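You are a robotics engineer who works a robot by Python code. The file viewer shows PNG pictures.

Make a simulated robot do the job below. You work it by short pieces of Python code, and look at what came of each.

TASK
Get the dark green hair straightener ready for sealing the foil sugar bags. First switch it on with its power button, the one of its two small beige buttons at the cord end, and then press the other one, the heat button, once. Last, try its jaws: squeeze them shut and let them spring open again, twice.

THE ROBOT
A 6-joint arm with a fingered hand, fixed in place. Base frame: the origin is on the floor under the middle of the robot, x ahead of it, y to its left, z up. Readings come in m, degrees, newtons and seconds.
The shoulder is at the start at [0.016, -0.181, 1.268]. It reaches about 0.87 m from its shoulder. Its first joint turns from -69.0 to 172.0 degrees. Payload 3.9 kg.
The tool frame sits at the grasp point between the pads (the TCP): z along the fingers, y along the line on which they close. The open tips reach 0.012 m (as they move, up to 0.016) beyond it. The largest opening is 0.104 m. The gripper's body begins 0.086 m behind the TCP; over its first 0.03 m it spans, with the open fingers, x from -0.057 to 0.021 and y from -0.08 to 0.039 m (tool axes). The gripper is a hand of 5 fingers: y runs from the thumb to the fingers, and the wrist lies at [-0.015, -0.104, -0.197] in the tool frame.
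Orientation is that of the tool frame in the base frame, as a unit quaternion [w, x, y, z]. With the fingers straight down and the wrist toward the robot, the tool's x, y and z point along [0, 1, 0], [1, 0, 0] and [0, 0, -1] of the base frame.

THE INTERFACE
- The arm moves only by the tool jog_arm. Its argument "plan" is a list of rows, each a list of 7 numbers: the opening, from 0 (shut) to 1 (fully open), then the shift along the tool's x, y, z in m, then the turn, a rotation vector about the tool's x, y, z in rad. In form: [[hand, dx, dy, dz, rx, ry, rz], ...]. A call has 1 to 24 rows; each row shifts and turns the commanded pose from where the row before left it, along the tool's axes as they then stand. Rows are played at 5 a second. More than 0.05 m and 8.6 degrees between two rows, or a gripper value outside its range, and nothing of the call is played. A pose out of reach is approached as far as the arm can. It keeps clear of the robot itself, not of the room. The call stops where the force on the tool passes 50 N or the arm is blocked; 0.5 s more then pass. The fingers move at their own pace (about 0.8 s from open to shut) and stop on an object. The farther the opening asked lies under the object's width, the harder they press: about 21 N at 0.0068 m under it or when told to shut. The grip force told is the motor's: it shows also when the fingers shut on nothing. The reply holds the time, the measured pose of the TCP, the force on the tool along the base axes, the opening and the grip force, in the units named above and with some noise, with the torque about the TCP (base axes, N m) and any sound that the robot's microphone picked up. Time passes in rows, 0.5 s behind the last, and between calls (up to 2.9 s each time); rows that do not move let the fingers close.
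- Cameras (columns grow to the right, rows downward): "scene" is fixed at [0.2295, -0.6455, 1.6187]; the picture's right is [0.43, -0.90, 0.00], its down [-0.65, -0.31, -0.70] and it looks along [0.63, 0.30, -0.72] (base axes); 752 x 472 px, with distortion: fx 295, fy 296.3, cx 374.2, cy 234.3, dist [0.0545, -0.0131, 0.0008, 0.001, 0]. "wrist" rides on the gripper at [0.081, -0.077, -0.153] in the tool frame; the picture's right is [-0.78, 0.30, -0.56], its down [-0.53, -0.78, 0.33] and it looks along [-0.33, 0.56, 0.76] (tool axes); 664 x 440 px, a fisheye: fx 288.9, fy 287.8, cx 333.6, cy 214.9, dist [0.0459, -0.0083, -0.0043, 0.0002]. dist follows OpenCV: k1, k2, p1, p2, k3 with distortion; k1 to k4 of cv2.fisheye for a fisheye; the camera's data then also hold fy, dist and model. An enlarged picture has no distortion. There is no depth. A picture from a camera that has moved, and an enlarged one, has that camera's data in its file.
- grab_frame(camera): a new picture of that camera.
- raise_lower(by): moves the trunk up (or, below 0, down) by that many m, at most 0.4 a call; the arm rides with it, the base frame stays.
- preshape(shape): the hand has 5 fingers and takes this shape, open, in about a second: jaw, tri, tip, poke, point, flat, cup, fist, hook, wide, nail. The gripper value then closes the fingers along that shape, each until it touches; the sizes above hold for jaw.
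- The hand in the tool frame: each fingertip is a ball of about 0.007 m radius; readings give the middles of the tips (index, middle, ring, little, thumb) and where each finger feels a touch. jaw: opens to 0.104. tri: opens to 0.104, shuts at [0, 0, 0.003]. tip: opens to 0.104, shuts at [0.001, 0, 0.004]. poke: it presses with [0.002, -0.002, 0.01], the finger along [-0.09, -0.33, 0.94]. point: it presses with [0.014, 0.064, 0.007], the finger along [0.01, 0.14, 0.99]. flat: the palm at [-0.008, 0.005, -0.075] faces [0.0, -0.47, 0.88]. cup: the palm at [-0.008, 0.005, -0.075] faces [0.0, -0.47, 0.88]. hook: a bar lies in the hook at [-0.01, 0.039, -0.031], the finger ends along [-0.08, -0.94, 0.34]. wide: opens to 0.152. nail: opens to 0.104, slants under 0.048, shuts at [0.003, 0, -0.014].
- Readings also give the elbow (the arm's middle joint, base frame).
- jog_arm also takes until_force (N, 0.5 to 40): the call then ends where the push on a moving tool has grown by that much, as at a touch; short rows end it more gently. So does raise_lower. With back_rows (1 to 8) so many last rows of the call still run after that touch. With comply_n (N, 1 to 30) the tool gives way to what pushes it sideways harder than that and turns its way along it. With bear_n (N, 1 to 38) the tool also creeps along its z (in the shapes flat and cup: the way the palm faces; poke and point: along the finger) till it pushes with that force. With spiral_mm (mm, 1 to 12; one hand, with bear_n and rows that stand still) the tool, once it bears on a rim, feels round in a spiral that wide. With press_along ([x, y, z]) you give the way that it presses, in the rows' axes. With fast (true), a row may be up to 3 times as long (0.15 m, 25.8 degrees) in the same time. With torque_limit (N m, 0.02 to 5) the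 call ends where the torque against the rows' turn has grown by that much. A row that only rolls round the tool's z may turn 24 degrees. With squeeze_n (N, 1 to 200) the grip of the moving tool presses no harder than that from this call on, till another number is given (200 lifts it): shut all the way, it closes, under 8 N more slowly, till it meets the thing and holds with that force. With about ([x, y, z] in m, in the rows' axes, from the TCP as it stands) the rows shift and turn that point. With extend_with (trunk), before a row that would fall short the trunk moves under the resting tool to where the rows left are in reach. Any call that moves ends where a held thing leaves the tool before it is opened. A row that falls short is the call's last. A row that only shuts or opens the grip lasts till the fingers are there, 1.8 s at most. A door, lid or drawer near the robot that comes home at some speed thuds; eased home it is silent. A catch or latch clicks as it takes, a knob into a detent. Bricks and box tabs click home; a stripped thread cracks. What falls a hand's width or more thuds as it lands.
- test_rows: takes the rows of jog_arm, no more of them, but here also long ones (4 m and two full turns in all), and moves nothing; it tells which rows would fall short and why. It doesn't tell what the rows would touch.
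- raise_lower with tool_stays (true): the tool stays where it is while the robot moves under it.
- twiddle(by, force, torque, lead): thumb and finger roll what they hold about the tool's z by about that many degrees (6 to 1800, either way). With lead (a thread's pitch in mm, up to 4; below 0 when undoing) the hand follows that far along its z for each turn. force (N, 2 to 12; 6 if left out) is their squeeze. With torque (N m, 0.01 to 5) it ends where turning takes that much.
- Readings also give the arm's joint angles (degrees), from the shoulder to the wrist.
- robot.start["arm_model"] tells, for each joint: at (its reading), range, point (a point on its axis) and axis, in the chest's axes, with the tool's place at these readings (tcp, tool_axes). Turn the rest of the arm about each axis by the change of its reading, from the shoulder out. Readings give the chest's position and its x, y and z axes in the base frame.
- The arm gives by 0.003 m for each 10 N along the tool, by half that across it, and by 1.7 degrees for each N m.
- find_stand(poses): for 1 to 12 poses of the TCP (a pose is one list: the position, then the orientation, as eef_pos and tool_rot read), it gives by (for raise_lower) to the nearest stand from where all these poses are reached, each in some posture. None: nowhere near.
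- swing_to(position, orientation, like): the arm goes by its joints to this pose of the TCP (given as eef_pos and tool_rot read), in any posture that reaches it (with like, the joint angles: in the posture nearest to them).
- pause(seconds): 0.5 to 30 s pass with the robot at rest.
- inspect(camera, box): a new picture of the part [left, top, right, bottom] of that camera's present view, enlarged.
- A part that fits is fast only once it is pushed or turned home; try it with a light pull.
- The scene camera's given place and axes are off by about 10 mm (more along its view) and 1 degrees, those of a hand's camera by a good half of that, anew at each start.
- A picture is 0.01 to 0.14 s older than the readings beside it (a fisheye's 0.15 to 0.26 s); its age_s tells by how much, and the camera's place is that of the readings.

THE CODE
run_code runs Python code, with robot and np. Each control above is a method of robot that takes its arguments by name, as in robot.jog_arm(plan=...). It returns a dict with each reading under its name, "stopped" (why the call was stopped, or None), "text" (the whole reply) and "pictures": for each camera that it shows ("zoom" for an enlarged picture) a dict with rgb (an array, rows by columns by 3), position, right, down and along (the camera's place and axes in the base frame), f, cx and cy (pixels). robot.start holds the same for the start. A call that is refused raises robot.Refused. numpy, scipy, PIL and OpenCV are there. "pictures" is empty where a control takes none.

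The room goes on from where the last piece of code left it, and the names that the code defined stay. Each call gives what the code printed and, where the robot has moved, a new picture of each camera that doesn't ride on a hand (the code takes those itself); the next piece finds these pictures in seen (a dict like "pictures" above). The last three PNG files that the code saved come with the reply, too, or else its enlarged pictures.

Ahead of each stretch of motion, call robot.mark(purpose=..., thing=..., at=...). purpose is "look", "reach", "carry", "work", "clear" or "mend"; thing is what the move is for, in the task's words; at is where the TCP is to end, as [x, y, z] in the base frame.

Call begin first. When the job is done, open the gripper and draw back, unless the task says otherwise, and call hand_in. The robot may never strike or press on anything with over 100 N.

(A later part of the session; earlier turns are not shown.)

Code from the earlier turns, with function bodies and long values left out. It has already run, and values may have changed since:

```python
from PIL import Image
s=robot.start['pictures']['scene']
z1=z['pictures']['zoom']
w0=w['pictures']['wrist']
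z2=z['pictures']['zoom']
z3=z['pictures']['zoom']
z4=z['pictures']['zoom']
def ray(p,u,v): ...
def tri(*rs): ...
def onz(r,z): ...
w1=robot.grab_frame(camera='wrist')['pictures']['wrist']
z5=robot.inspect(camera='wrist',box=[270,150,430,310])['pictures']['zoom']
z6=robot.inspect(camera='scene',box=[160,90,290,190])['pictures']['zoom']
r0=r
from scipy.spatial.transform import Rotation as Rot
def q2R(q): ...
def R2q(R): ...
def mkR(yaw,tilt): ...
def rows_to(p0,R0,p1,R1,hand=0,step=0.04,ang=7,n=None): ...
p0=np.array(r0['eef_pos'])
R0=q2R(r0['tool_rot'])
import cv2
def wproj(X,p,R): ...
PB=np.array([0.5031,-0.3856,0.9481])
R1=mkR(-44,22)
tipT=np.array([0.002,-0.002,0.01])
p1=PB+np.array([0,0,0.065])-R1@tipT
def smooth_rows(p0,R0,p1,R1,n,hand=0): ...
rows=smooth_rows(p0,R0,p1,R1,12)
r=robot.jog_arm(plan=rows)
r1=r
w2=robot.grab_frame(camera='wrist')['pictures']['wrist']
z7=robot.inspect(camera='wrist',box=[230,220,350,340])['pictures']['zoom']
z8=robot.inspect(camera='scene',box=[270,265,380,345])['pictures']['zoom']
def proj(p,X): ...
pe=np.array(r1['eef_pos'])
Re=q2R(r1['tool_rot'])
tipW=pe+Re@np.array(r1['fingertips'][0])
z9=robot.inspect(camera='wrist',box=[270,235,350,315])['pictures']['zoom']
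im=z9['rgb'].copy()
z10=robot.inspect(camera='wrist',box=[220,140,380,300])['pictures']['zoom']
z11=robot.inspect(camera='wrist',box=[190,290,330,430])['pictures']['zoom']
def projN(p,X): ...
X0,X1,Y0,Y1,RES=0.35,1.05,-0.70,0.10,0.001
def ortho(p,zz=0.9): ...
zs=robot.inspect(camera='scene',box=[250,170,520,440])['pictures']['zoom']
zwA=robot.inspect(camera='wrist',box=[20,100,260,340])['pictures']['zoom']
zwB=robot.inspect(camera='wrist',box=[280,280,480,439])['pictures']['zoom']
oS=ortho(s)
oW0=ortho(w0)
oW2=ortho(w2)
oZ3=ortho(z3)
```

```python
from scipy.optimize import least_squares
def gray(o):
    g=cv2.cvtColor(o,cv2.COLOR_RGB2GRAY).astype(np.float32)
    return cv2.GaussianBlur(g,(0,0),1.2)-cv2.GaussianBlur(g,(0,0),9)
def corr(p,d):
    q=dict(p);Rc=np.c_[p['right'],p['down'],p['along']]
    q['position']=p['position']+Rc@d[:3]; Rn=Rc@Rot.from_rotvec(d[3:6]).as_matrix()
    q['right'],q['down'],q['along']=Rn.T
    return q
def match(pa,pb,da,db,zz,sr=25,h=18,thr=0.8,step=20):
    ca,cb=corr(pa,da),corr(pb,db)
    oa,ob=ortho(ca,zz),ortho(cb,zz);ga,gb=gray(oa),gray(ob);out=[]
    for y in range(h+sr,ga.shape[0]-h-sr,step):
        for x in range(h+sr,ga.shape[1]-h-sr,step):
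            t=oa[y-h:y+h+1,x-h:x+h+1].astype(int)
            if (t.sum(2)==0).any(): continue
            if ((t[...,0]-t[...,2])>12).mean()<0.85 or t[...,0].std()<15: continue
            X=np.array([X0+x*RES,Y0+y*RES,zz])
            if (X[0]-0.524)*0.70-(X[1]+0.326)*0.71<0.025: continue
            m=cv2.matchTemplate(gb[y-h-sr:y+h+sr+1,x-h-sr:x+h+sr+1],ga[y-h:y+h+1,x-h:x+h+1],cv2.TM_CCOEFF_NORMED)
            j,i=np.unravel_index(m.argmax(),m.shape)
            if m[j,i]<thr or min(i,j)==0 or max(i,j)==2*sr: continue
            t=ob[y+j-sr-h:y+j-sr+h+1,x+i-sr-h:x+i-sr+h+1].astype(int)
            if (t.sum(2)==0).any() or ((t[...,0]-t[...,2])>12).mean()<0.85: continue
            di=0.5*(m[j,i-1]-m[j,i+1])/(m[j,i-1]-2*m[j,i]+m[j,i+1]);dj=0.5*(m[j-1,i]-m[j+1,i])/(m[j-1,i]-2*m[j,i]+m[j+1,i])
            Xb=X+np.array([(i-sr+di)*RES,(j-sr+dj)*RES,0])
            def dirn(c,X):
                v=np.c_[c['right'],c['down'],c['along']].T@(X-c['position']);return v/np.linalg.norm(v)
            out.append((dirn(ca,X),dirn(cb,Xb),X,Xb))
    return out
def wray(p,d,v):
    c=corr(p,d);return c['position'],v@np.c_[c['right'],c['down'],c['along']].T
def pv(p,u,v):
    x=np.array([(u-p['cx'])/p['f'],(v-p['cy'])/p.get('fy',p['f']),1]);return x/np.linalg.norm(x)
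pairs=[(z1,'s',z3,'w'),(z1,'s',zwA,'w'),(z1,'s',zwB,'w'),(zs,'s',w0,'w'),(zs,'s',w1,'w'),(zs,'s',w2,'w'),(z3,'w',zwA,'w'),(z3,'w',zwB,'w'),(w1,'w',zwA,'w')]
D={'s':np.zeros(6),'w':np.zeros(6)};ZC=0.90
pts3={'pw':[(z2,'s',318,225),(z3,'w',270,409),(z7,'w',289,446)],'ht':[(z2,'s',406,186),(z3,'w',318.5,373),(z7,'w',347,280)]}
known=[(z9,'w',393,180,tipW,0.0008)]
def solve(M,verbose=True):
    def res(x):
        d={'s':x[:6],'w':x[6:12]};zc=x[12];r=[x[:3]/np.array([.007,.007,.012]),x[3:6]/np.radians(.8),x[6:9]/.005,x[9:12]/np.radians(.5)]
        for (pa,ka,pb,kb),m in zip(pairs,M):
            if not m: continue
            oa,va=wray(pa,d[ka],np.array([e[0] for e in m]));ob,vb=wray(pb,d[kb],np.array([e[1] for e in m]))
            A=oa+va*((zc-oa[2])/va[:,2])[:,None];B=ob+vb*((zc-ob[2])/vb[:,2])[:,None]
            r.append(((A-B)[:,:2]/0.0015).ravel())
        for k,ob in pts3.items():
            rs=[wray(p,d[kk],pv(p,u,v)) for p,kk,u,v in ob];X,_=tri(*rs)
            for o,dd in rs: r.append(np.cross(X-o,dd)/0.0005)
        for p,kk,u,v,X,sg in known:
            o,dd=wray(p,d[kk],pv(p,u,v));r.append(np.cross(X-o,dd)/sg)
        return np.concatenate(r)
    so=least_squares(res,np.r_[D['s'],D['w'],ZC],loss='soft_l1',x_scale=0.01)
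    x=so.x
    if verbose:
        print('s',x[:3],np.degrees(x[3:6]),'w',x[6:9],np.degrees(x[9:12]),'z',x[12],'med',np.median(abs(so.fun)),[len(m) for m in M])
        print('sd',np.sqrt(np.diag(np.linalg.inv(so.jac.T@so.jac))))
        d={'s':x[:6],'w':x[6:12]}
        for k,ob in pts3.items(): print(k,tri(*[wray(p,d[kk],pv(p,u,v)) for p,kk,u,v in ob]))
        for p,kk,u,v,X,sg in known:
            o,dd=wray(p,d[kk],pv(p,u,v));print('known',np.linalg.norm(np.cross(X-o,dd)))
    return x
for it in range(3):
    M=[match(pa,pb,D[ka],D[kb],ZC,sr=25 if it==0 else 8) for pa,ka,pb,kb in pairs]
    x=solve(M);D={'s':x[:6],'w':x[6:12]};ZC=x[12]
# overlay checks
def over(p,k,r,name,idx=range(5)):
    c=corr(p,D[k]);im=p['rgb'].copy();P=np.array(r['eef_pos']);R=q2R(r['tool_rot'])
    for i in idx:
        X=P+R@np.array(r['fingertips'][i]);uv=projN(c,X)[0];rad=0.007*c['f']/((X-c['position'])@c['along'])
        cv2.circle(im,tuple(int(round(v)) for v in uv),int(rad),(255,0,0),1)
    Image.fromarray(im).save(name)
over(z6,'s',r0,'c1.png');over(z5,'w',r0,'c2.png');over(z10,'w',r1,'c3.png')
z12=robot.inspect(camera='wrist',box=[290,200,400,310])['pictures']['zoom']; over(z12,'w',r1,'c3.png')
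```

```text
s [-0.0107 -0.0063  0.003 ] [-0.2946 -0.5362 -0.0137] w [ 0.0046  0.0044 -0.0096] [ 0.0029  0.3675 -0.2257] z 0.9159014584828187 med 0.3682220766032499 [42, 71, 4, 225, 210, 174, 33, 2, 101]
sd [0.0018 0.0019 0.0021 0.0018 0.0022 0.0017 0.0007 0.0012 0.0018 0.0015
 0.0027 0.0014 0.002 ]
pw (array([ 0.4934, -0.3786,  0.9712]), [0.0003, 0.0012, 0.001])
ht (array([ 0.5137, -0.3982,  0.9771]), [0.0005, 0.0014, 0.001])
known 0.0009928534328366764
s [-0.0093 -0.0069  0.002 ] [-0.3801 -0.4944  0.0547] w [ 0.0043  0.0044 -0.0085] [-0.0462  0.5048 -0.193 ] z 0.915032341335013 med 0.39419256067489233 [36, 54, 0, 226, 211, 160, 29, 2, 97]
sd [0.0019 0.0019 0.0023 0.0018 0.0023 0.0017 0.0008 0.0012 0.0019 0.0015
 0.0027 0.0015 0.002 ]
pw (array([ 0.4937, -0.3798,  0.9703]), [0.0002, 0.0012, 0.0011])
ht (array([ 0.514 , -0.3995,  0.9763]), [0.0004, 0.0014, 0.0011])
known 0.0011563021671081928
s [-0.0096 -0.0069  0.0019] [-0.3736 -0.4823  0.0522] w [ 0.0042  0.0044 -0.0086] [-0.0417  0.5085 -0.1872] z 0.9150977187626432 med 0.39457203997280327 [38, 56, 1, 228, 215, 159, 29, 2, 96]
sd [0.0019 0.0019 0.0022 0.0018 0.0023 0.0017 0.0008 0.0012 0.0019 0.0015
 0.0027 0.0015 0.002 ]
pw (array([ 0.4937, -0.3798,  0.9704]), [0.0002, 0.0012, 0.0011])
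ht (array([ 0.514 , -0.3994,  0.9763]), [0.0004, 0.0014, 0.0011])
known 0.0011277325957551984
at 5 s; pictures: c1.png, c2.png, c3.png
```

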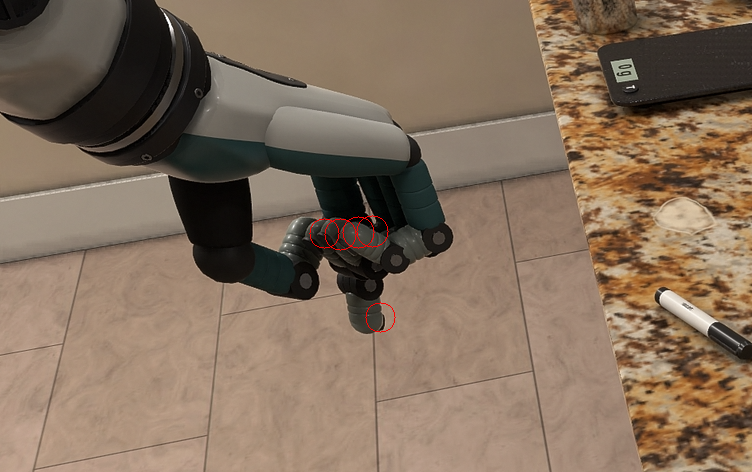

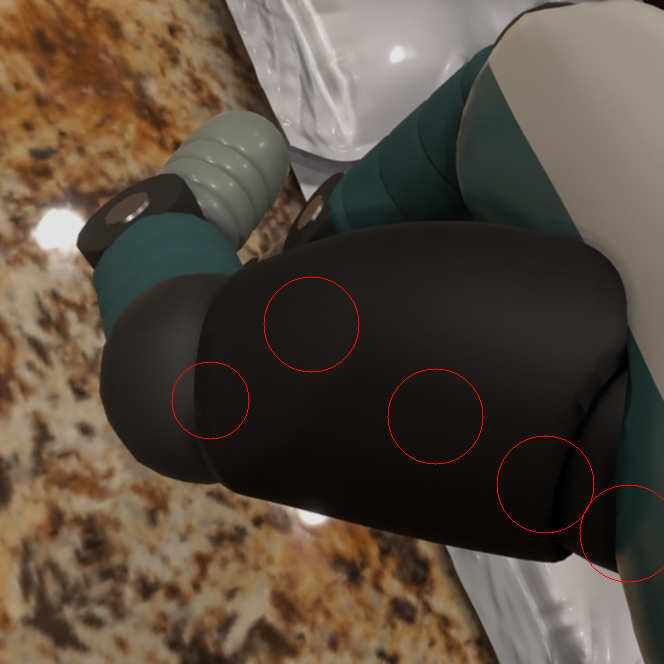

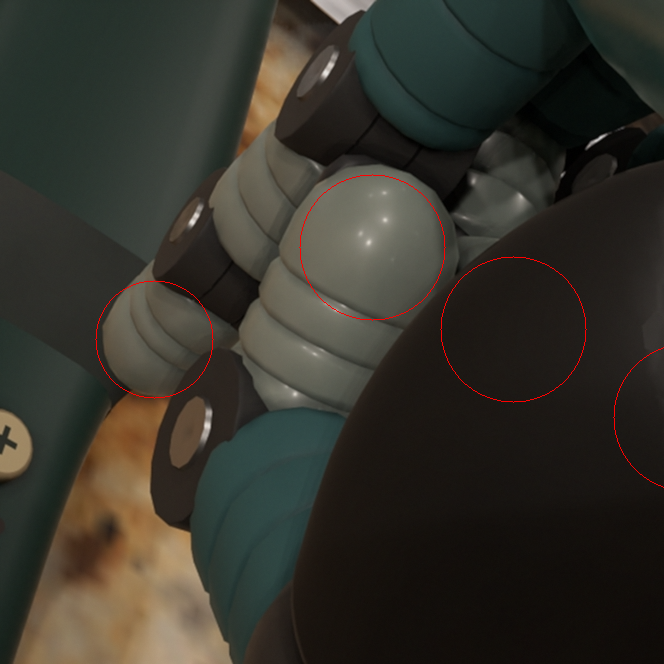

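```python
r=robot.pause(seconds=0.6);print(r['text']);r2=r
w2b=robot.grab_frame(camera='wrist')['pictures']['wrist']
z7b=robot.inspect(camera='wrist',box=[230,220,350,340])['pictures']['zoom']; Image.fromarray(z7b['rgb']).save('z7b.png')
z12b=robot.inspect(camera='wrist',box=[290,200,400,310])['pictures']['zoom']; over(z12b,'w',r2,'c3.png')
zwAb=robot.inspect(camera='wrist',box=[20,100,260,340])['pictures']['zoom']
zwBb=robot.inspect(camera='wrist',box=[280,280,480,439])['pictures']['zoom']
z10b=robot.inspect(camera='wrist',box=[220,140,380,300])['pictures']['zoom']; Image.fromarray(z10b['rgb']).save('z10b.png')
print(w2b['age_s'],w2b['position'],w2['position'])
```

```text
t: 5.8
eef_pos: [0.5012, -0.3845, 1.025]
tool_rot: [0.176, 0.903, 0.385, 0.075]
contact_force: [-1.0, -0.3, 0.4]
mean force: [-0.35, -0.31, -0.06]
wrist_torque: [-0.01, -0.03, 0.01]
width: 0.0001
gripper_force: 0.0
shape: poke
fingertips: [[0.0034, 0.0003, 0.0037], [-0.0087, -0.0047, -0.0469], [-0.0245, -0.0074, -0.0549], [-0.0369, -0.0091, -0.0617], [0.0057, -0.0024, -0.0417]]
joint angles: [18.0, 11.0, 0.0, 114.0, -27.3, -84.7, 35.8]
elbow: [0.1354, -0.2453, 0.9664]
trunk travel left (down, up): [-0.371, 0.086]
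chest position: [-0.0237, -0.0025, 1.2669]
chest axes: [[0.9998, 0.0001, -0.0215], [0.0, 1.0, 0.0025], [0.0215, -0.0025, 0.9998]]
0.212 [ 0.4643 -0.2403  1.1387] [ 0.4644 -0.2401  1.1384]
at 6 s; pictures: scene, z7b.png, c3.png, z10b.png
```

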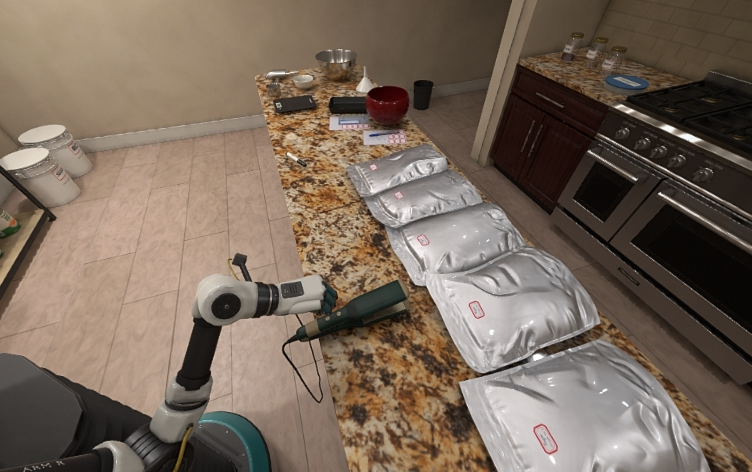

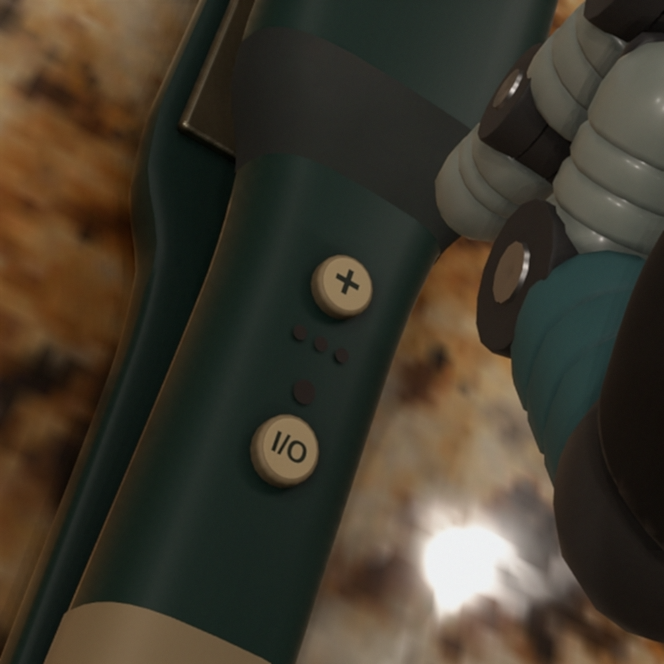

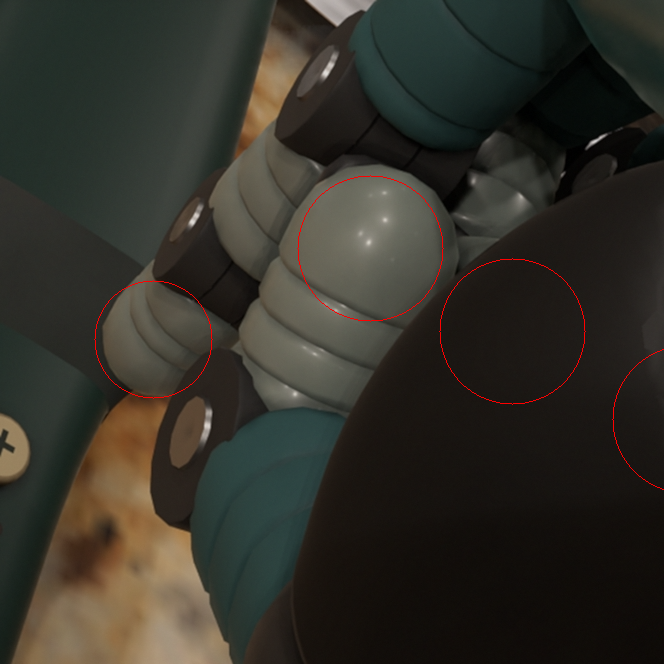

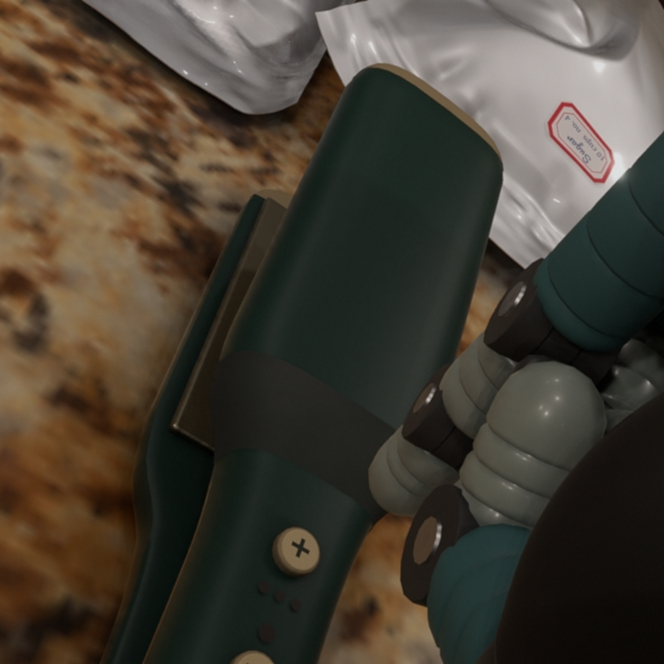

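```python
pe=np.array(r2['eef_pos']);Re=q2R(r2['tool_rot'])
tipW=pe+Re@np.array(r2['fingertips'][0]);thW=pe+Re@np.array(r2['fingertips'][4])
pairs=[(z1,'s',z3,'w0'),(z1,'s',zwAb,'w'),(z1,'s',zwBb,'w'),(zs,'s',w0,'w0'),(zs,'s',w2b,'w'),(zs,'s',zwAb,'w'),(z3,'w0',zwAb,'w'),(z3,'w0',zwBb,'w'),(w0,'w0',zwAb,'w')]
D['w0']=D['w'].copy()
pts3={'pw':[(z2,'s',318,225),(z3,'w0',270,409),(z7b,'w',288,449)],'ht':[(z2,'s',406,186),(z3,'w0',318.5,373),(z7b,'w',345,283)]}
known=[(z12b,'w',159,341,tipW,0.0007),(z12b,'w',371,249,thW,0.0007)]
M=[match(pa,pb,D[ka],D[kb],ZC,sr=8,thr=0.75) for pa,ka,pb,kb in pairs]
def solve2(M,sp=0.0005,sr=0.1,sc=0.0015):
    def un(x): return {'s':x[:6],'w':x[6:12],'w0':x[6:12]+x[13:19]}
    def res(x):
        d=un(x);zc=x[12];r=[x[:3]/np.array([.007,.007,.012]),x[3:6]/np.radians(.8),x[6:9]/.004,x[9:12]/np.radians(.5),x[13:16]/sp,x[16:19]/np.radians(sr)]
        for (pa,ka,pb,kb),m in zip(pairs,M):
            if not m: continue
            oa,va=wray(pa,d[ka],np.array([e[0] for e in m]));ob,vb=wray(pb,d[kb],np.array([e[1] for e in m]))
            A=oa+va*((zc-oa[2])/va[:,2])[:,None];B=ob+vb*((zc-ob[2])/vb[:,2])[:,None]
            r.append(((A-B)[:,:2]/sc).ravel())
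        for k,ob in pts3.items():
            rs=[wray(p,d[kk],pv(p,u,v)) for p,kk,u,v in ob];X,_=tri(*rs)
            for o,dd in rs: r.append(np.cross(X-o,dd)/0.0004)
        for p,kk,u,v,X,sg in known:
            o,dd=wray(p,d[kk],pv(p,u,v));r.append(np.cross(X-o,dd)/sg)
        return np.concatenate(r)
    so=least_squares(res,np.r_[D['s'],D['w'],ZC,np.zeros(6)],loss='soft_l1',x_scale=0.01);x=so.x;d=un(x)
    print('s',x[:3],np.degrees(x[3:6]),'w',x[6:9],np.degrees(x[9:12]),'z',round(x[12],4),'p0',x[13:16],np.degrees(x[16:19]),'med',np.median(abs(so.fun))*sc)
    for k,ob in pts3.items(): print('  ',k,tri(*[wray(p,d[kk],pv(p,u,v)) for p,kk,u,v in ob]))
    print('   known',[round(np.linalg.norm(np.cross(X-wray(p,d[kk],pv(p,u,v))[0],wray(p,d[kk],pv(p,u,v))[1])),4) for p,kk,u,v,X,sg in known])
    return d,x[12]
print([len(m) for m in M])
for sp,sr,sc in[(0.0002,0.05,0.0015),(0.0005,0.1,0.004),(0.003,0.5,0.0015),(0.001,0.2,0.003)]:
    d_,z_=solve2(M,sp,sr,sc)
```

```text
[40, 58, 1, 237, 166, 136, 32, 2, 61]
s [-0.0023 -0.0066 -0.0042] [-0.615  -0.2099  0.2737] w [ 0.0029  0.0043 -0.0015] [-0.2959  0.811  -0.0292] z 0.9068 p0 [-0.  0.  0.] [0.0212 0.1712 0.0668] med 0.0001620653236626135
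   pw (array([ 0.4958, -0.3873,  0.9626]), [0.0003, 0.0002, 0.0005])
   ht (array([ 0.5162, -0.4073,  0.9687]), [0.0002, 0.0004, 0.0005])
   known [np.float64(0.0007), np.float64(0.001)]
s [-0.0037 -0.0046 -0.0018] [-0.4631 -0.2909  0.2033] w [ 0.0034  0.0043 -0.0027] [-0.2564  0.6557 -0.086 ] z 0.9081 p0 [-0.  0. -0.] [0.0152 0.1568 0.0932] med 0.00020573782288776238
   pw (array([ 0.4953, -0.3858,  0.9636]), [0.0002, 0.0002, 0.0003])
   ht (array([ 0.5157, -0.4057,  0.9697]), [0.0001, 0.0004, 0.0004])
   known [np.float64(0.0006), np.float64(0.0009)]
s [-0.0031 -0.006  -0.001 ] [-0.5934 -0.2772  0.1778] w [ 0.0033  0.0045 -0.0014] [-0.2396  0.6886 -0.0929] z 0.9078 p0 [-0.0016  0.0023  0.0006] [0.0926 0.3374 0.0385] med 0.0001539270482269484
   pw (array([ 0.4957, -0.3865,  0.9632]), [0.0003, 0.0001, 0.0004])
   ht (array([ 0.516 , -0.4064,  0.9693]), [0.0002, 0.0003, 0.0003])
   known [np.float64(0.0007), np.float64(0.0009)]
s [-0.0037 -0.0045 -0.0024] [-0.4793 -0.1978  0.2784] w [ 0.0033  0.0042 -0.0019] [-0.3287  0.6944 -0.0296] z 0.9073 p0 [-0.0001  0.0002 -0.0001] [0.0744 0.2288 0.1153] med 0.00018413703196468179
   pw (array([ 0.4956, -0.3864,  0.963 ]), [0.0002, 0.0001, 0.0003])
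   ht (array([ 0.516 , -0.4064,  0.9691]), [0.0001, 0.0003, 0.0003])
   known [np.float64(0.0006), np.float64(0.001)]
at 6 s; pictures: none, as the robot has not moved
```

```python
D,ZC=d_,z_
PB=np.array([0.4956,-0.3864,0.963]);HB=np.array([0.516,-0.4064,0.9691])
ax=HB-PB;ax[2]=0;ax/=np.linalg.norm(ax)
sl=np.radians(12);nrm=-np.sin(sl)*ax+np.array([0,0,np.cos(sl)])
ball=np.array([0.0034,0.0003,0.0037])
def tcp_for(X,gap,R,n=nrm): return X+n*(0.007+gap)-R@ball
def state(r): return np.array(r['eef_pos']),q2R(r['tool_rot'])
pe,Re=state(r2)
tgt=tcp_for(PB,0.008,Re)
robot.mark(purpose='reach',thing='power button of the hair straightener',at=[float(v) for v in tgt])
r=robot.jog_arm(plan=smooth_rows(pe,Re,tgt,Re,4)+[[0]*7]);r3=r
print(tgt);print(r['text'])
def look(r,name,box=[280,225,360,305],marks=()):
    zz=robot.inspect(camera='wrist',box=box)['pictures']['zoom'];c=corr(zz,D['w']);im=zz['rgb'].copy();P,R=state(r)
    X=P+R@np.array(r['fingertips'][0]);uv=projN(c,X)[0]
    cv2.circle(im,tuple(int(round(v)) for v in uv),int(0.007*c['f']/((X-c['position'])@c['along'])),(255,0,0),1)
    for m in marks:
        uv=projN(c,m)[0];cv2.drawMarker(im,tuple(int(round(v)) for v in uv),(0,255,255),cv2.MARKER_TILTED_CROSS,10,1);print('mark',uv)
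    Image.fromarray(im).save(name);return zz
za=look(r,'a.png',marks=[PB,HB])
zb=robot.inspect(camera='scene',box=[290,290,380,350])['pictures']['zoom'];Image.fromarray(zb['rgb']).save('b.png')
```

```text
[ 0.4898 -0.3855  0.981 ]
t: 7.0
eef_pos: [0.4886, -0.3864, 0.9824]
tool_rot: [0.176, 0.903, 0.385, 0.075]
contact_force: [0.1, 0.1, 0.7]
wrist_torque: [0.01, 0.01, -0.01]
width: 0.0001
gripper_force: 0.1
shape: poke
fingertips: [[0.0034, 0.0003, 0.0037], [-0.0087, -0.0047, -0.0469], [-0.0245, -0.0074, -0.0549], [-0.0369, -0.0091, -0.0617], [0.0057, -0.0024, -0.0417]]
joint angles: [11.2, 11.3, 0.0, 113.2, -28.3, -78.7, 40.5]
elbow: [0.099, -0.248, 0.9554]
joints allow a turn about the tool's z of: [80.0, -140.0]
trunk travel left (down, up): [-0.371, 0.086]
chest position: [-0.0241, -0.0025, 1.2669]
chest axes: [[0.9998, 0.0001, -0.0212], [0.0, 1.0, 0.0025], [0.0212, -0.0025, 0.9998]]
mark [186.0717 314.4807]
mark [268.5074  63.2839]
at 7 s; pictures: scene, a.png, b.png
```

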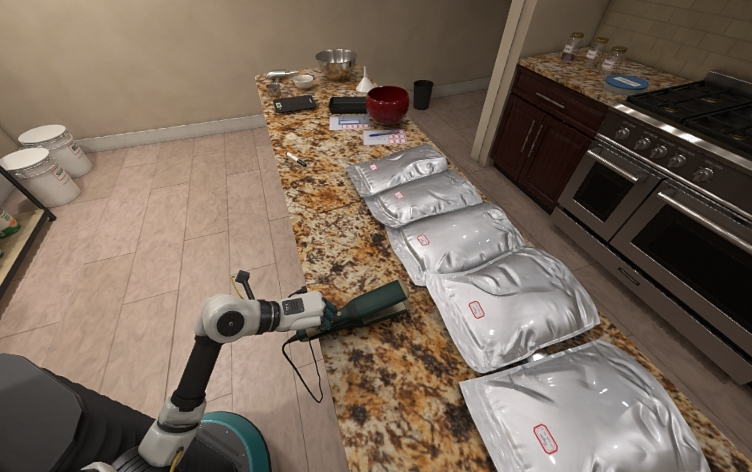

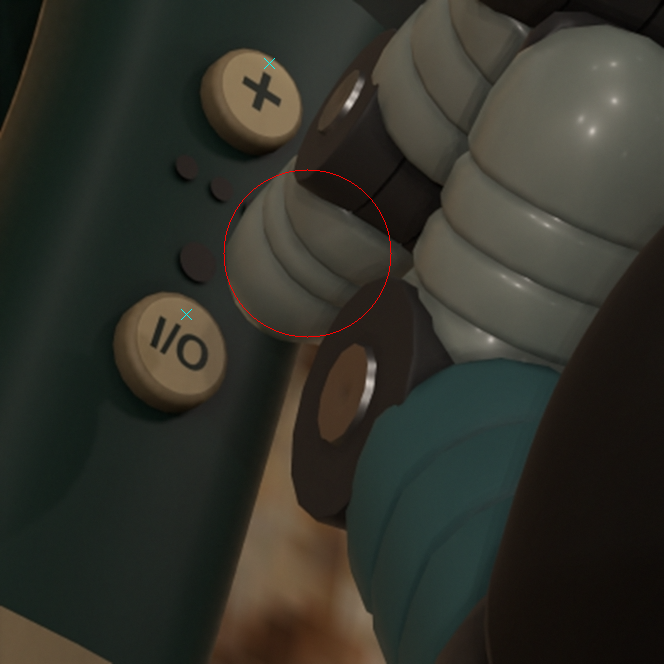

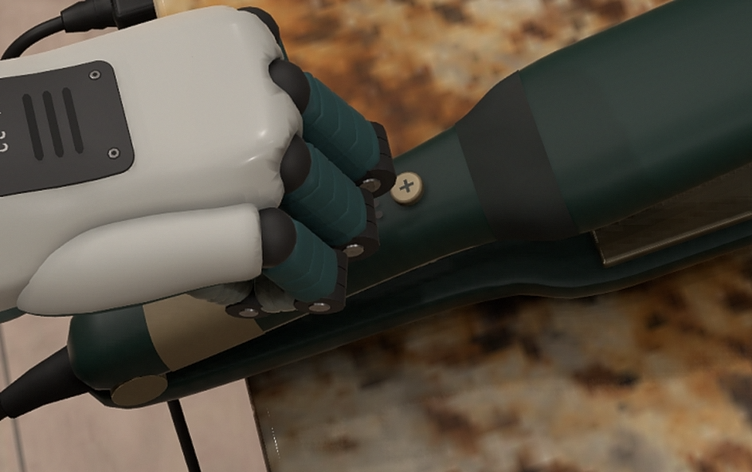

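```python
def locate(picsW,extra=(),verbose=True):
    Ms=[]
    for pw in picsW:
        for ref in (z1,zs):
            Ms.append((ref,pw,match(ref,pw,D['s'],D['w'],ZC,sr=10,thr=0.75)))
    def res(x):
        r=[x[:3]/0.005,x[3:]/0.02]
        for ref,pw,m in Ms:
            if not m: continue
            A=np.array([e[2] for e in m]);ob,vb=wray(pw,D['w']+x,np.array([e[1] for e in m]))
            B=ob+vb*((ZC-ob[2])/vb[:,2])[:,None];r.append(((A-B)[:,:2]/0.0007).ravel())
        for p,u,v,X in extra:
            o,dd=wray(p,D['w']+x,pv(p,u,v));r.append(np.cross(X-o,dd)/0.0003)
        return np.concatenate(r)
    so=least_squares(res,np.zeros(6),loss='soft_l1',x_scale=0.01)
    if verbose: print([len(m[2]) for m in Ms],so.x[:3],np.degrees(so.x[3:]),np.median(abs(so.fun))*0.0007)
    return so.x
wA=robot.inspect(camera='wrist',box=[20,100,260,340])['pictures']['zoom']
wF=robot.grab_frame(camera='wrist')['pictures']['wrist']
Image.fromarray(wF['rgb']).save('a.png')
dx=locate([wA,wF])
c=corr(za,D['w']+dx);print(projN(c,[PB,HB]))
c0=corr(za,D['w'])
P,R=state(r3);tipN=P+R@ball
B0=np.c_[c0['right'],c0['down'],c0['along']];B1=np.c_[c['right'],c['down'],c['along']]
tipTrue=c['position']+B1@(B0.T@(tipN-c0['position']));print(tipN,tipTrue,tipTrue-tipN)
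for nm,uv,uv1,uvs in(('pw',(179,344),(288,449),(318,225)),('ht',(261,91),(345,283),(406,186))):
    print(nm,tri(wray(za,D['w']+dx,pv(za,*uv)),wray(z7b,D['w'],pv(z7b,*uv1)),wray(z2,D['s'],pv(z2,*uvs))))
```

```text
[65, 113, 65, 159] [ 0.0012 -0.0029 -0.0002] [-0.0802 -0.0837  0.059 ] 0.00016067429720825754
[[176.6416 344.5576]
 [259.8725  90.6578]]
[ 0.4922 -0.3851  0.9791] [ 0.4937 -0.3855  0.9814] [ 0.0016 -0.0004  0.0023]
pw (array([ 0.4955, -0.3864,  0.9631]), [0.0001, 0.0003, 0.0003])
ht (array([ 0.5159, -0.4063,  0.969 ]), [0.0002, 0.0002, 0.0001])
at 7 s; pictures: a.png
```

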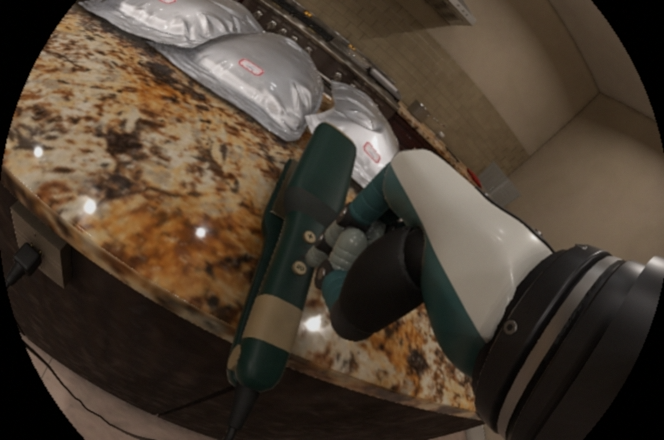

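```python
def wrow(d,R): return [0,*map(float,R.T@np.asarray(d)),0,0,0]
P,R=state(r3)
tipNow=np.array([0.4933,-0.3854,0.981])
pre=PB+nrm*(0.007+0.003)
d=pre-tipNow
rows=[wrow(d*0.6,R),wrow(d*0.4,R)]+[wrow(-nrm*0.001,R)]*10+[[0]*7,wrow(nrm*0.008,R),wrow(nrm*0.008,R)]
robot.mark(purpose='work',thing='power button of the hair straightener',at=[float(v) for v in tcp_for(PB,-0.002,R)])
r=robot.jog_arm(plan=rows,until_force=4,back_rows=3);r4=r
print(r['text'])
za4=look(r,'a.png',marks=[PB,HB])
zb=robot.inspect(camera='scene',box=[280,265,420,355])['pictures']['zoom'];Image.fromarray(zb['rgb']).save('b.png')
```

```text
t: 9.9
eef_pos: [0.4882, -0.3836, 0.9886]
tool_rot: [0.175, 0.903, 0.385, 0.075]
contact_force: [0.0, 0.3, 0.0]
wrist_torque: [-0.02, 0.04, 0.01]
width: 0.0001
gripper_force: 0.0
shape: poke
fingertips: [[0.0021, 0.0005, 0.0031], [-0.0087, -0.0047, -0.0469], [-0.0245, -0.0074, -0.0549], [-0.0369, -0.0091, -0.0617], [0.0057, -0.0024, -0.0417]]
joint angles: [11.8, 10.7, 0.0, 113.9, -28.6, -79.7, 39.5]
elbow: [0.1044, -0.2416, 0.9519]
joints allow a turn about the tool's z of: [80.0, -140.0]
a touch in row 7; it went on from row 13
trunk travel left (down, up): [-0.371, 0.086]
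chest position: [-0.024, -0.0024, 1.2669]
chest axes: [[0.9998, 0.0001, -0.0213], [0.0, 1.0, 0.0024], [0.0213, -0.0024, 0.9998]]
heard: click
mark [164.0391 334.0016]
mark [246.6277  86.618 ]
at 10 s; pictures: scene, a.png, b.png
```

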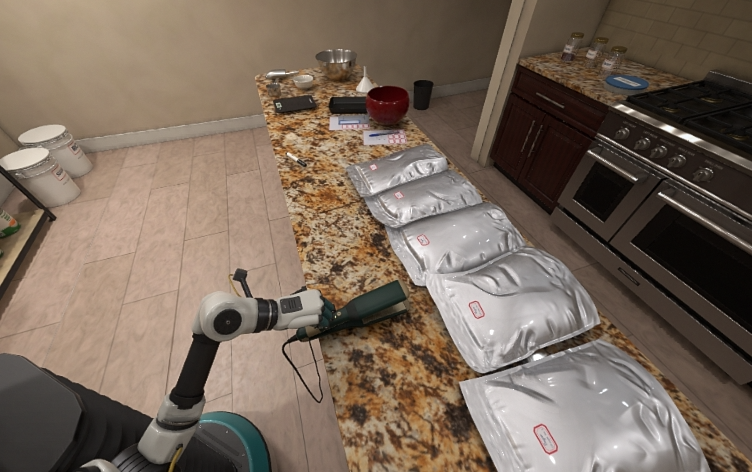

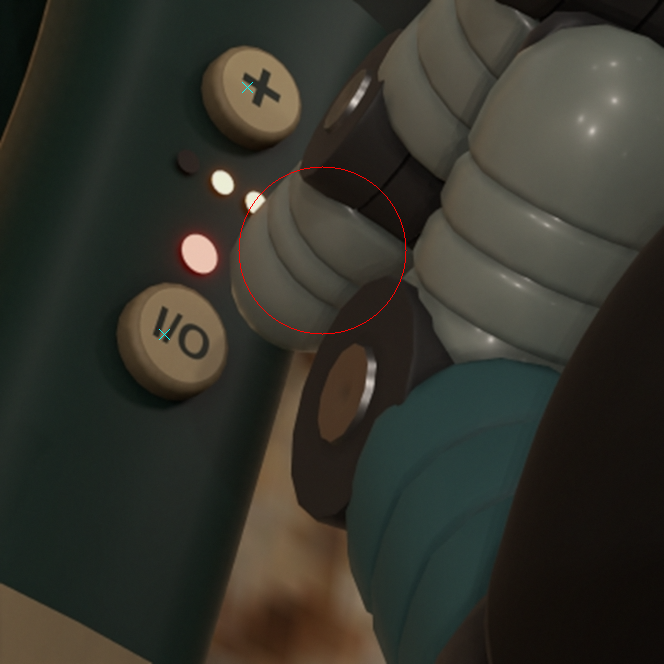

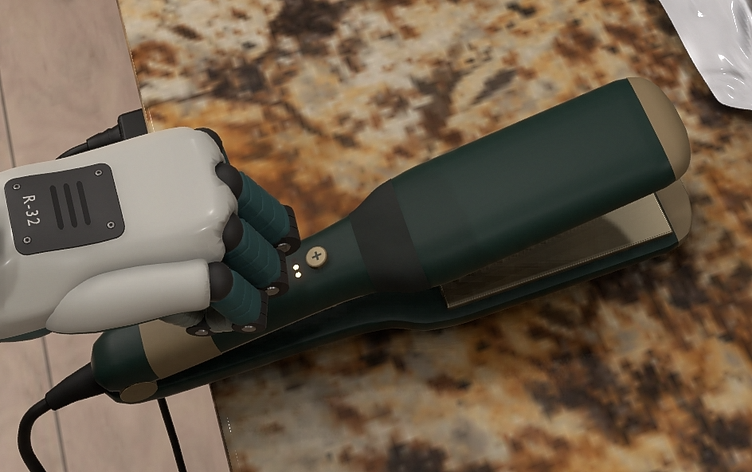

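```python
def truetip(r):
    wA=robot.inspect(camera='wrist',box=[20,100,260,340])['pictures']['zoom']
    wF=robot.grab_frame(camera='wrist')['pictures']['wrist']
    dx=locate([wA,wF]);c=corr(wA,D['w']+dx);c0=corr(wA,D['w'])
    P,R=state(r);tipN=P+R@np.array(r['fingertips'][0])
    B0=np.c_[c0['right'],c0['down'],c0['along']];B1=np.c_[c['right'],c['down'],c['along']]
    t=c['position']+B1@(B0.T@(tipN-c0['position']));print('tip read',tipN,'seen',t,t-tipN);return t,dx
t4,dx4=truetip(r4)
print(projN(corr(za4,D['w']+dx4),[PB,HB]))
P,R=state(r4);tipN=P+R@np.array(r4['fingertips'][0])
goal=HB+nrm*(0.007+0.009)
d=goal-(tipN+t4)/2;print(d)
robot.mark(purpose='reach',thing='heat button of the hair straightener',at=[float(v) for v in P+d])
r=robot.jog_arm(plan=[wrow(d*0.4+np.array([0,0,0.002]),R),wrow(d*0.4,R),wrow(d*0.2-np.array([0,0,0.002]),R),[0]*7]);r5=r
print(r['text'])
t5,dx5=truetip(r5)
za5=look(r,'a.png',marks=[PB,HB]);print(projN(corr(za5,D['w']+dx5),[PB,HB]))
e=t5-HB;print('gap',e@nrm-0.007,'lateral',e-(e@nrm)*nrm)
```

```text
[66, 112, 65, 164] [-0.0013  0.0004 -0.0001] [0.0948 0.0163 0.0496] 0.00014655181536135653
tip read [ 0.4908 -0.3832  0.9859] seen [ 0.4914 -0.3824  0.9851] [ 0.0005  0.0008 -0.0008]
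[[178.4692 333.1719]
 [259.5549  86.1567]]
[ 0.0225 -0.0213 -0.0007]
t: 10.9
eef_pos: [0.5099, -0.4053, 0.9874]
tool_rot: [0.175, 0.903, 0.384, 0.074]
contact_force: [-1.2, 0.2, 0.9]
wrist_torque: [-0.02, 0.0, -0.03]
width: 0.0001
gripper_force: 0.1
shape: poke
fingertips: [[0.0021, 0.0005, 0.0031], [-0.0087, -0.0047, -0.0469], [-0.0245, -0.0074, -0.0549], [-0.0369, -0.0091, -0.0617], [0.0057, -0.0024, -0.0417]]
joint angles: [14.7, 14.4, 0.0, 108.8, -25.2, -78.1, 41.2]
elbow: [0.118, -0.2641, 0.9615]
joints allow a turn about the tool's z of: [80.0, -140.0]
trunk travel left (down, up): [-0.371, 0.086]
chest position: [-0.0236, -0.0028, 1.2669]
chest axes: [[0.9998, 0.0001, -0.0215], [0.0, 1.0, 0.0027], [0.0215, -0.0027, 0.9998]]
[62, 119, 61, 160] [-0.      0.0001 -0.0024] [0.0253 0.0695 0.0625] 0.00016083900100072324
tip read [ 0.5125 -0.4049  0.9847] seen [ 0.5116 -0.4031  0.986 ] [-0.0009  0.0018  0.0013]
mark [111.6516 622.5807]
mark [210.2168 315.828 ]
[[113.7715 613.2362]
 [210.4714 310.9655]]
gap 0.010675268144236114 lateral [-0.0018  0.0007 -0.0004]
at 11 s; pictures: scene, a.png
```

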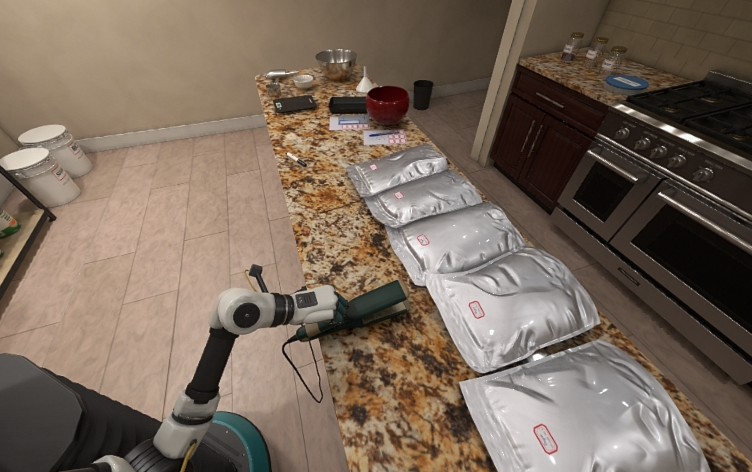

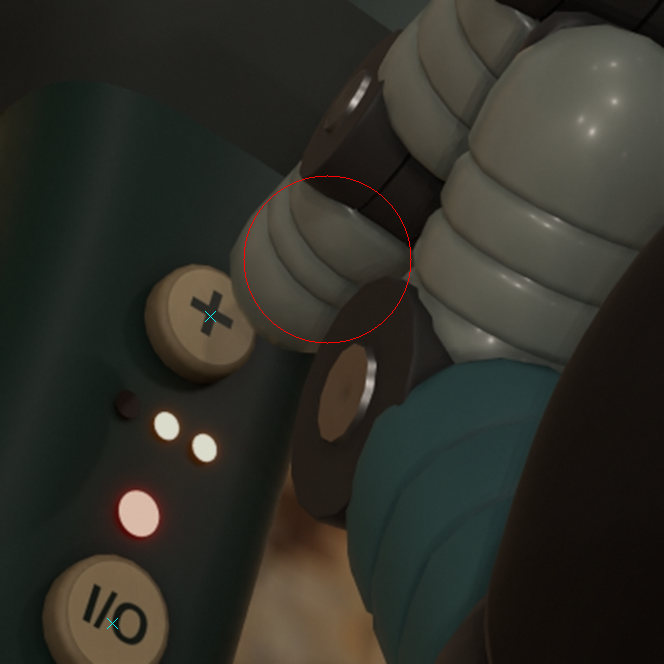

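```python
P,R=state(r5)
tipNow=t5+np.array([0.0004,0.0003,0])
d=HB+nrm*(0.007+0.003)-tipNow
rows=[wrow(d*0.6,R),wrow(d*0.4,R)]+[wrow(-nrm*0.001,R)]*10+[[0]*7,wrow(nrm*0.010,R),wrow(nrm*0.012,R)]
robot.mark(purpose='work',thing='heat button of the hair straightener',at=[float(v) for v in tcp_for(HB,-0.002,R)])
r=robot.jog_arm(plan=rows,until_force=4,back_rows=3);r6=r
print(r['text'])
za6=look(r,'a.png',box=[265,225,365,325],marks=[PB,HB])
zb=robot.inspect(camera='scene',box=[280,265,420,355])['pictures']['zoom'];Image.fromarray(zb['rgb']).save('b.png')
z10c=robot.inspect(camera='wrist',box=[220,110,400,290])['pictures']['zoom']; Image.fromarray(z10c['rgb']).save('c.png')
```

```text
t: 14.9
eef_pos: [0.509, -0.4051, 0.9906]
tool_rot: [0.176, 0.903, 0.385, 0.076]
contact_force: [-0.3, 0.5, 0.4]
wrist_torque: [0.0, -0.01, -0.05]
width: 0.0001
gripper_force: 0.1
shape: poke
fingertips: [[0.0012, -0.0009, 0.002], [-0.0087, -0.0047, -0.0469], [-0.0245, -0.0074, -0.0549], [-0.0369, -0.0091, -0.0617], [0.0057, -0.0024, -0.0417]]
joint angles: [15.2, 14.5, 0.0, 109.0, -25.0, -78.6, 40.9]
elbow: [0.1212, -0.2659, 0.9639]
joints allow a turn about the tool's z of: [80.0, -140.0]
trunk travel left (down, up): [-0.371, 0.086]
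chest position: [-0.0238, -0.0026, 1.2669]
chest axes: [[0.9998, 0.0, -0.0215], [0.0001, 1.0, 0.0026], [0.0215, -0.0026, 0.9998]]
heard: click
mark [176.9762 511.6497]
mark [254.9717 271.3842]
at 15 s; pictures: scene, a.png, b.png, c.png
```

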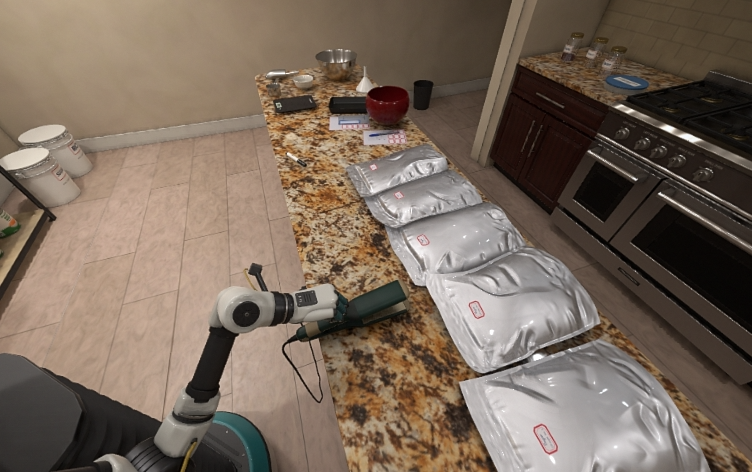

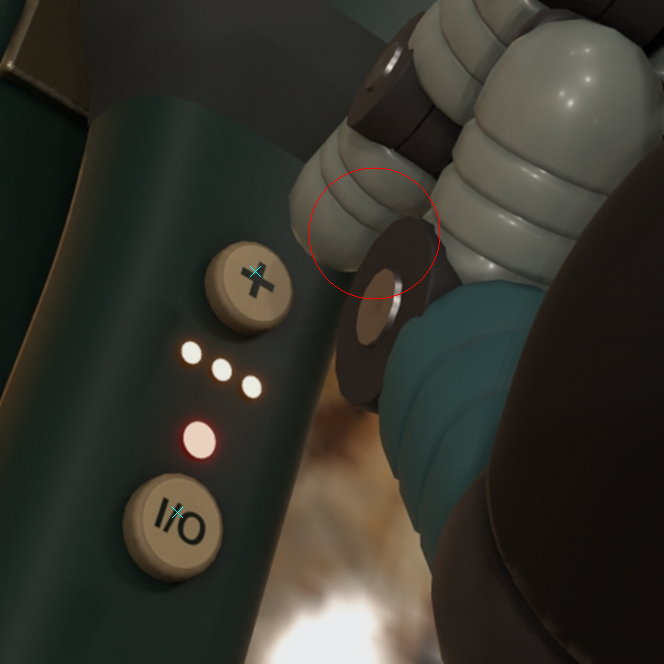

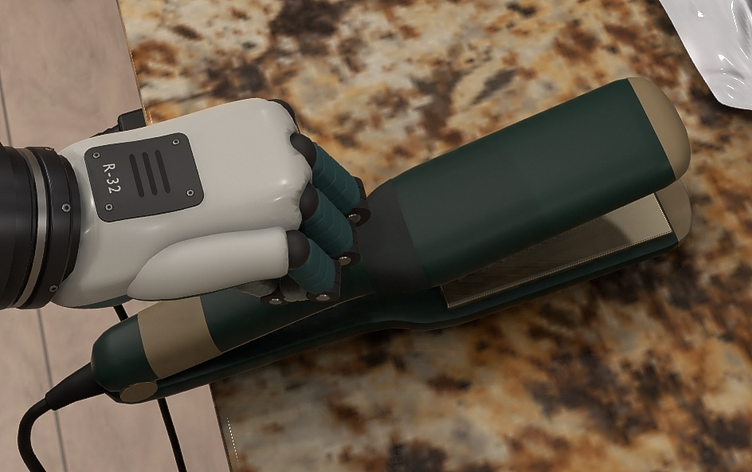

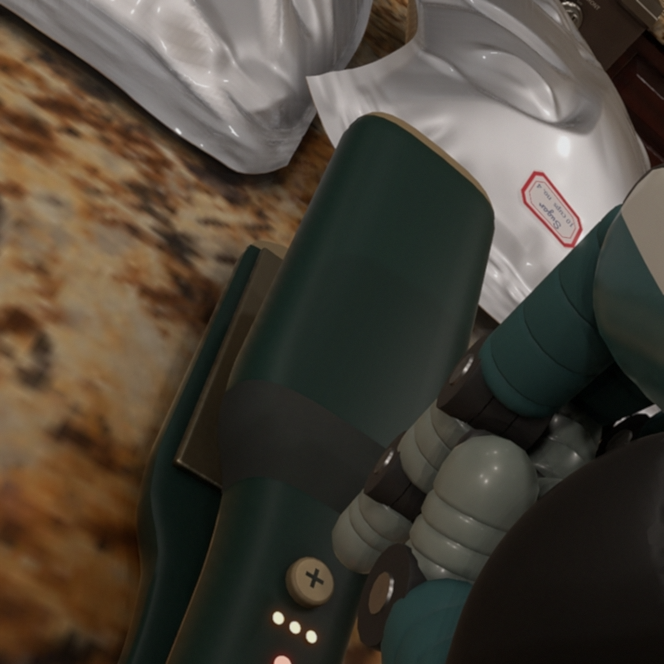

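```python
def W(p,k,u,v): return wray(p,D[k],pv(p,u,v))
side=np.cross([0,0,1],ax)
def loc(X): 
    e=X-PB; return np.array([e@ax,e@side,X[2]])
def T(name,*obs):
    X,e=tri(*[W(*o) for o in obs]);print(name,X,'loc',loc(X),e);return X
hl=T('hinge L',(z3,'w0',117,449),(z11,'w',219,394))
pr=T('plate L rear',(z3,'w0',323,248),(z7b,'w',181,125))
pf=T('plate L front',(z3,'w0',445,142),(z10b,'w',268,198))
for nm,o,zz in(('hinge R',(z2,'s',139,390),hl[2]),('plate R rear',(z4,'s',209,418),pr[2]),('plate R front',(z4,'s',542,306),pr[2])):
    print(nm,loc(onz(W(*o),zz)))
# where the edges of the bands cross the middle plane
def onmid(r):
    o,d=r;return o+d*((PB-o)@side)/(d@side)
def sweep(p,k,pts):
    print([loc(onmid(W(p,k,u,v))) for u,v in pts])
Image.fromarray(cv2.resize(z3['rgb'][110:420,290:600],None,fx=3,fy=3,interpolation=cv2.INTER_CUBIC)*np.uint8(1)).point(lambda v:min(255,int(255*(v/255)**0.6))).save('a.png')
Image.fromarray(z4['rgb']).point(lambda v:min(255,int(255*(v/255)**0.6))).save('b.png')
Image.fromarray(z10b['rgb']).point(lambda v:min(255,int(255*(v/255)**0.6))).save('c.png')
```

```text
hinge L [ 0.4601 -0.3295  0.9285] loc [-0.0651  0.0158  0.9285] [0.0007, 0.0007]
plate L rear [ 0.5719 -0.4277  0.9263] loc [0.0835 0.0239 0.9263] [0.0006, 0.0006]
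plate L front [ 0.6565 -0.5115  0.9249] loc [0.2025 0.0233 0.9249] [0.0001, 0.0001]
hinge R [-0.0639 -0.015   0.9285]
plate R rear [ 0.0836 -0.024   0.9263]
plate R front [ 0.1999 -0.0248  0.9263]
at 15 s; pictures: a.png, b.png, c.png
```

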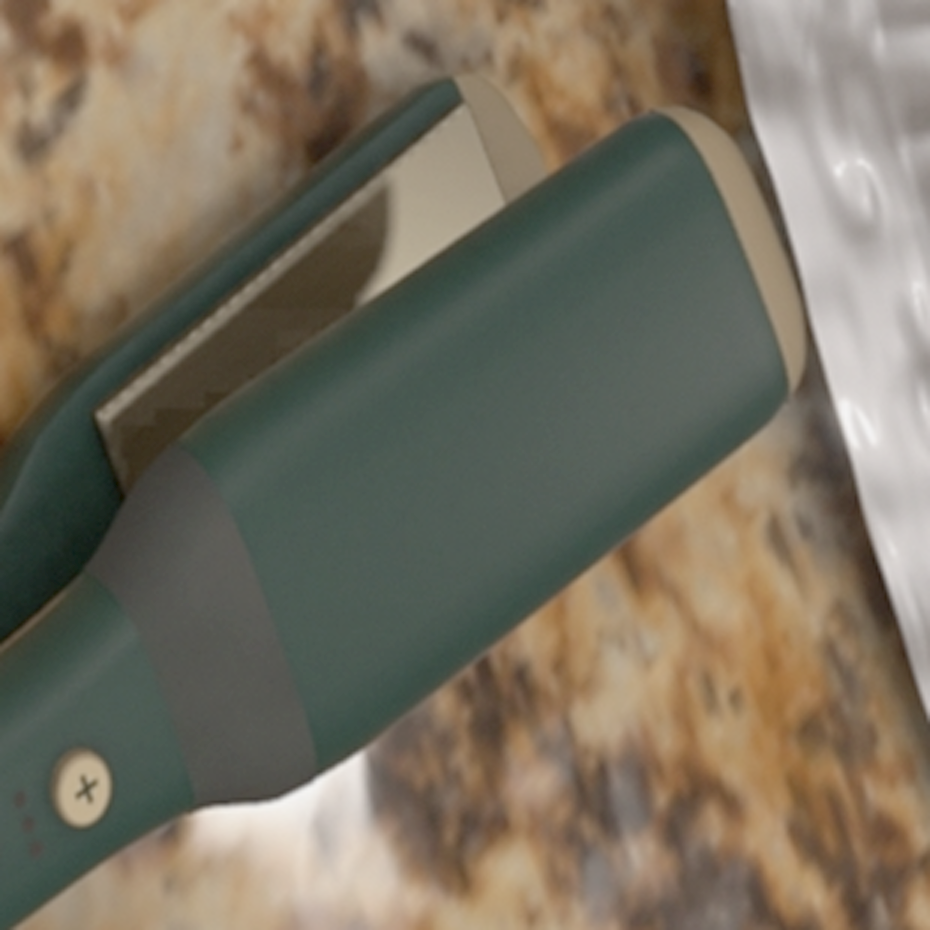

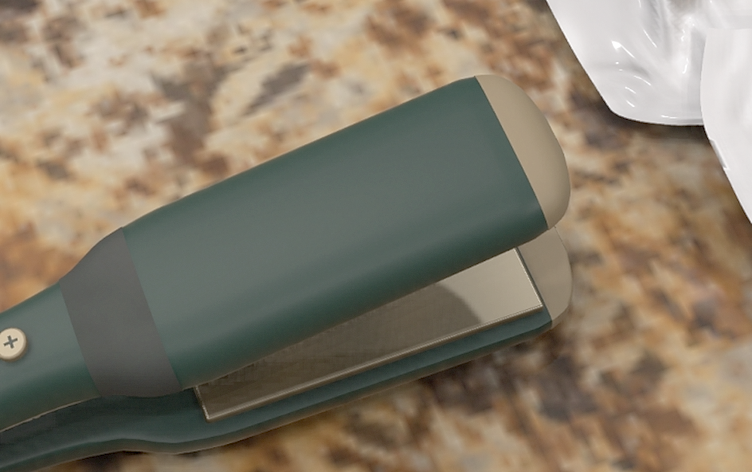

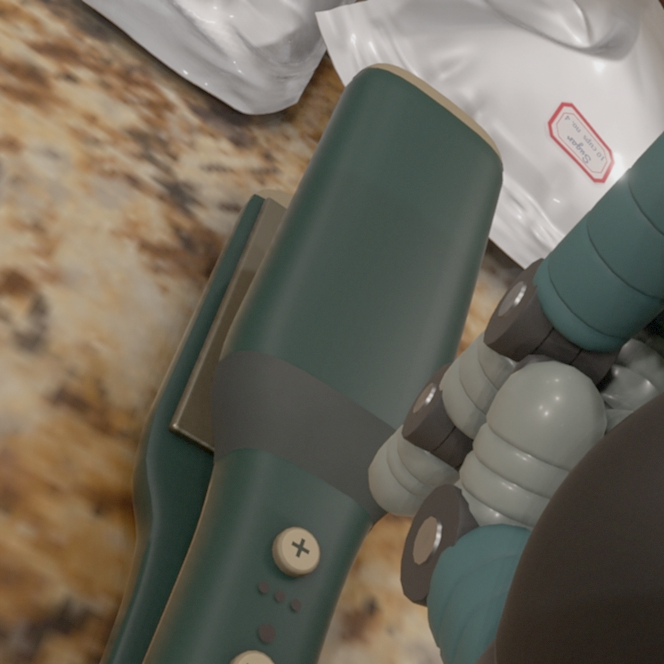

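```python
def line(p,k,a,b,n=5): sweep(p,k,[tuple(np.array(a)+(np.array(b)-np.array(a))*t) for t in np.linspace(0,1,n)])
print('front edge');line(z4,'s',(490,106),(525,178));line(z3,'w0',(290+715/3,110+180/3),(290+775/3,110+335/3));line(z10b,'w',(400,76),(480,135))
print('band edge');line(z4,'s',(131,262),(160,335));line(z3,'w0',(290+235/3,110+520/3),(290+300/3,110+695/3));line(z10b,'w',(280,360),(390,425))
```

```text
front edge
[array([ 0.1866, -0.    ,  1.0151]), array([0.1903, 0.    , 1.0034]), array([0.1941, 0.    , 0.9913]), array([0.198 , 0.    , 0.9788]), array([ 0.202 , -0.    ,  0.9661])]
[array([0.219 , 0.    , 0.9713]), array([0.2063, 0.    , 0.9838]), array([0.1943, 0.    , 0.9957]), array([ 0.183 , -0.    ,  1.0068]), array([0.1723, 0.    , 1.0174])]
[array([ 0.2871, -0.    ,  0.9544]), array([0.2396, 0.    , 0.9757]), array([0.2013, 0.    , 0.9929]), array([ 0.1698, -0.    ,  1.007 ]), array([ 0.1435, -0.    ,  1.0188])]
band edge
[array([0.0689, 0.    , 0.9924]), array([0.0706, 0.    , 0.9807]), array([0.0723, 0.    , 0.9686]), array([ 0.074 , -0.    ,  0.9563]), array([ 0.0758, -0.    ,  0.9436])]
[array([0.0942, 0.    , 0.9427]), array([ 0.085 , -0.    ,  0.9562]), array([0.0763, 0.    , 0.9689]), array([0.0682, 0.    , 0.9809]), array([0.0604, 0.    , 0.9922])]
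[array([ 0.1343, -0.    ,  0.9222]), array([0.1043, 0.    , 0.9473]), array([0.0801, 0.    , 0.9676]), array([0.06  , 0.    , 0.9843]), array([0.0432, 0.    , 0.9984])]
at 15 s; pictures: none, as the robot has not moved
```

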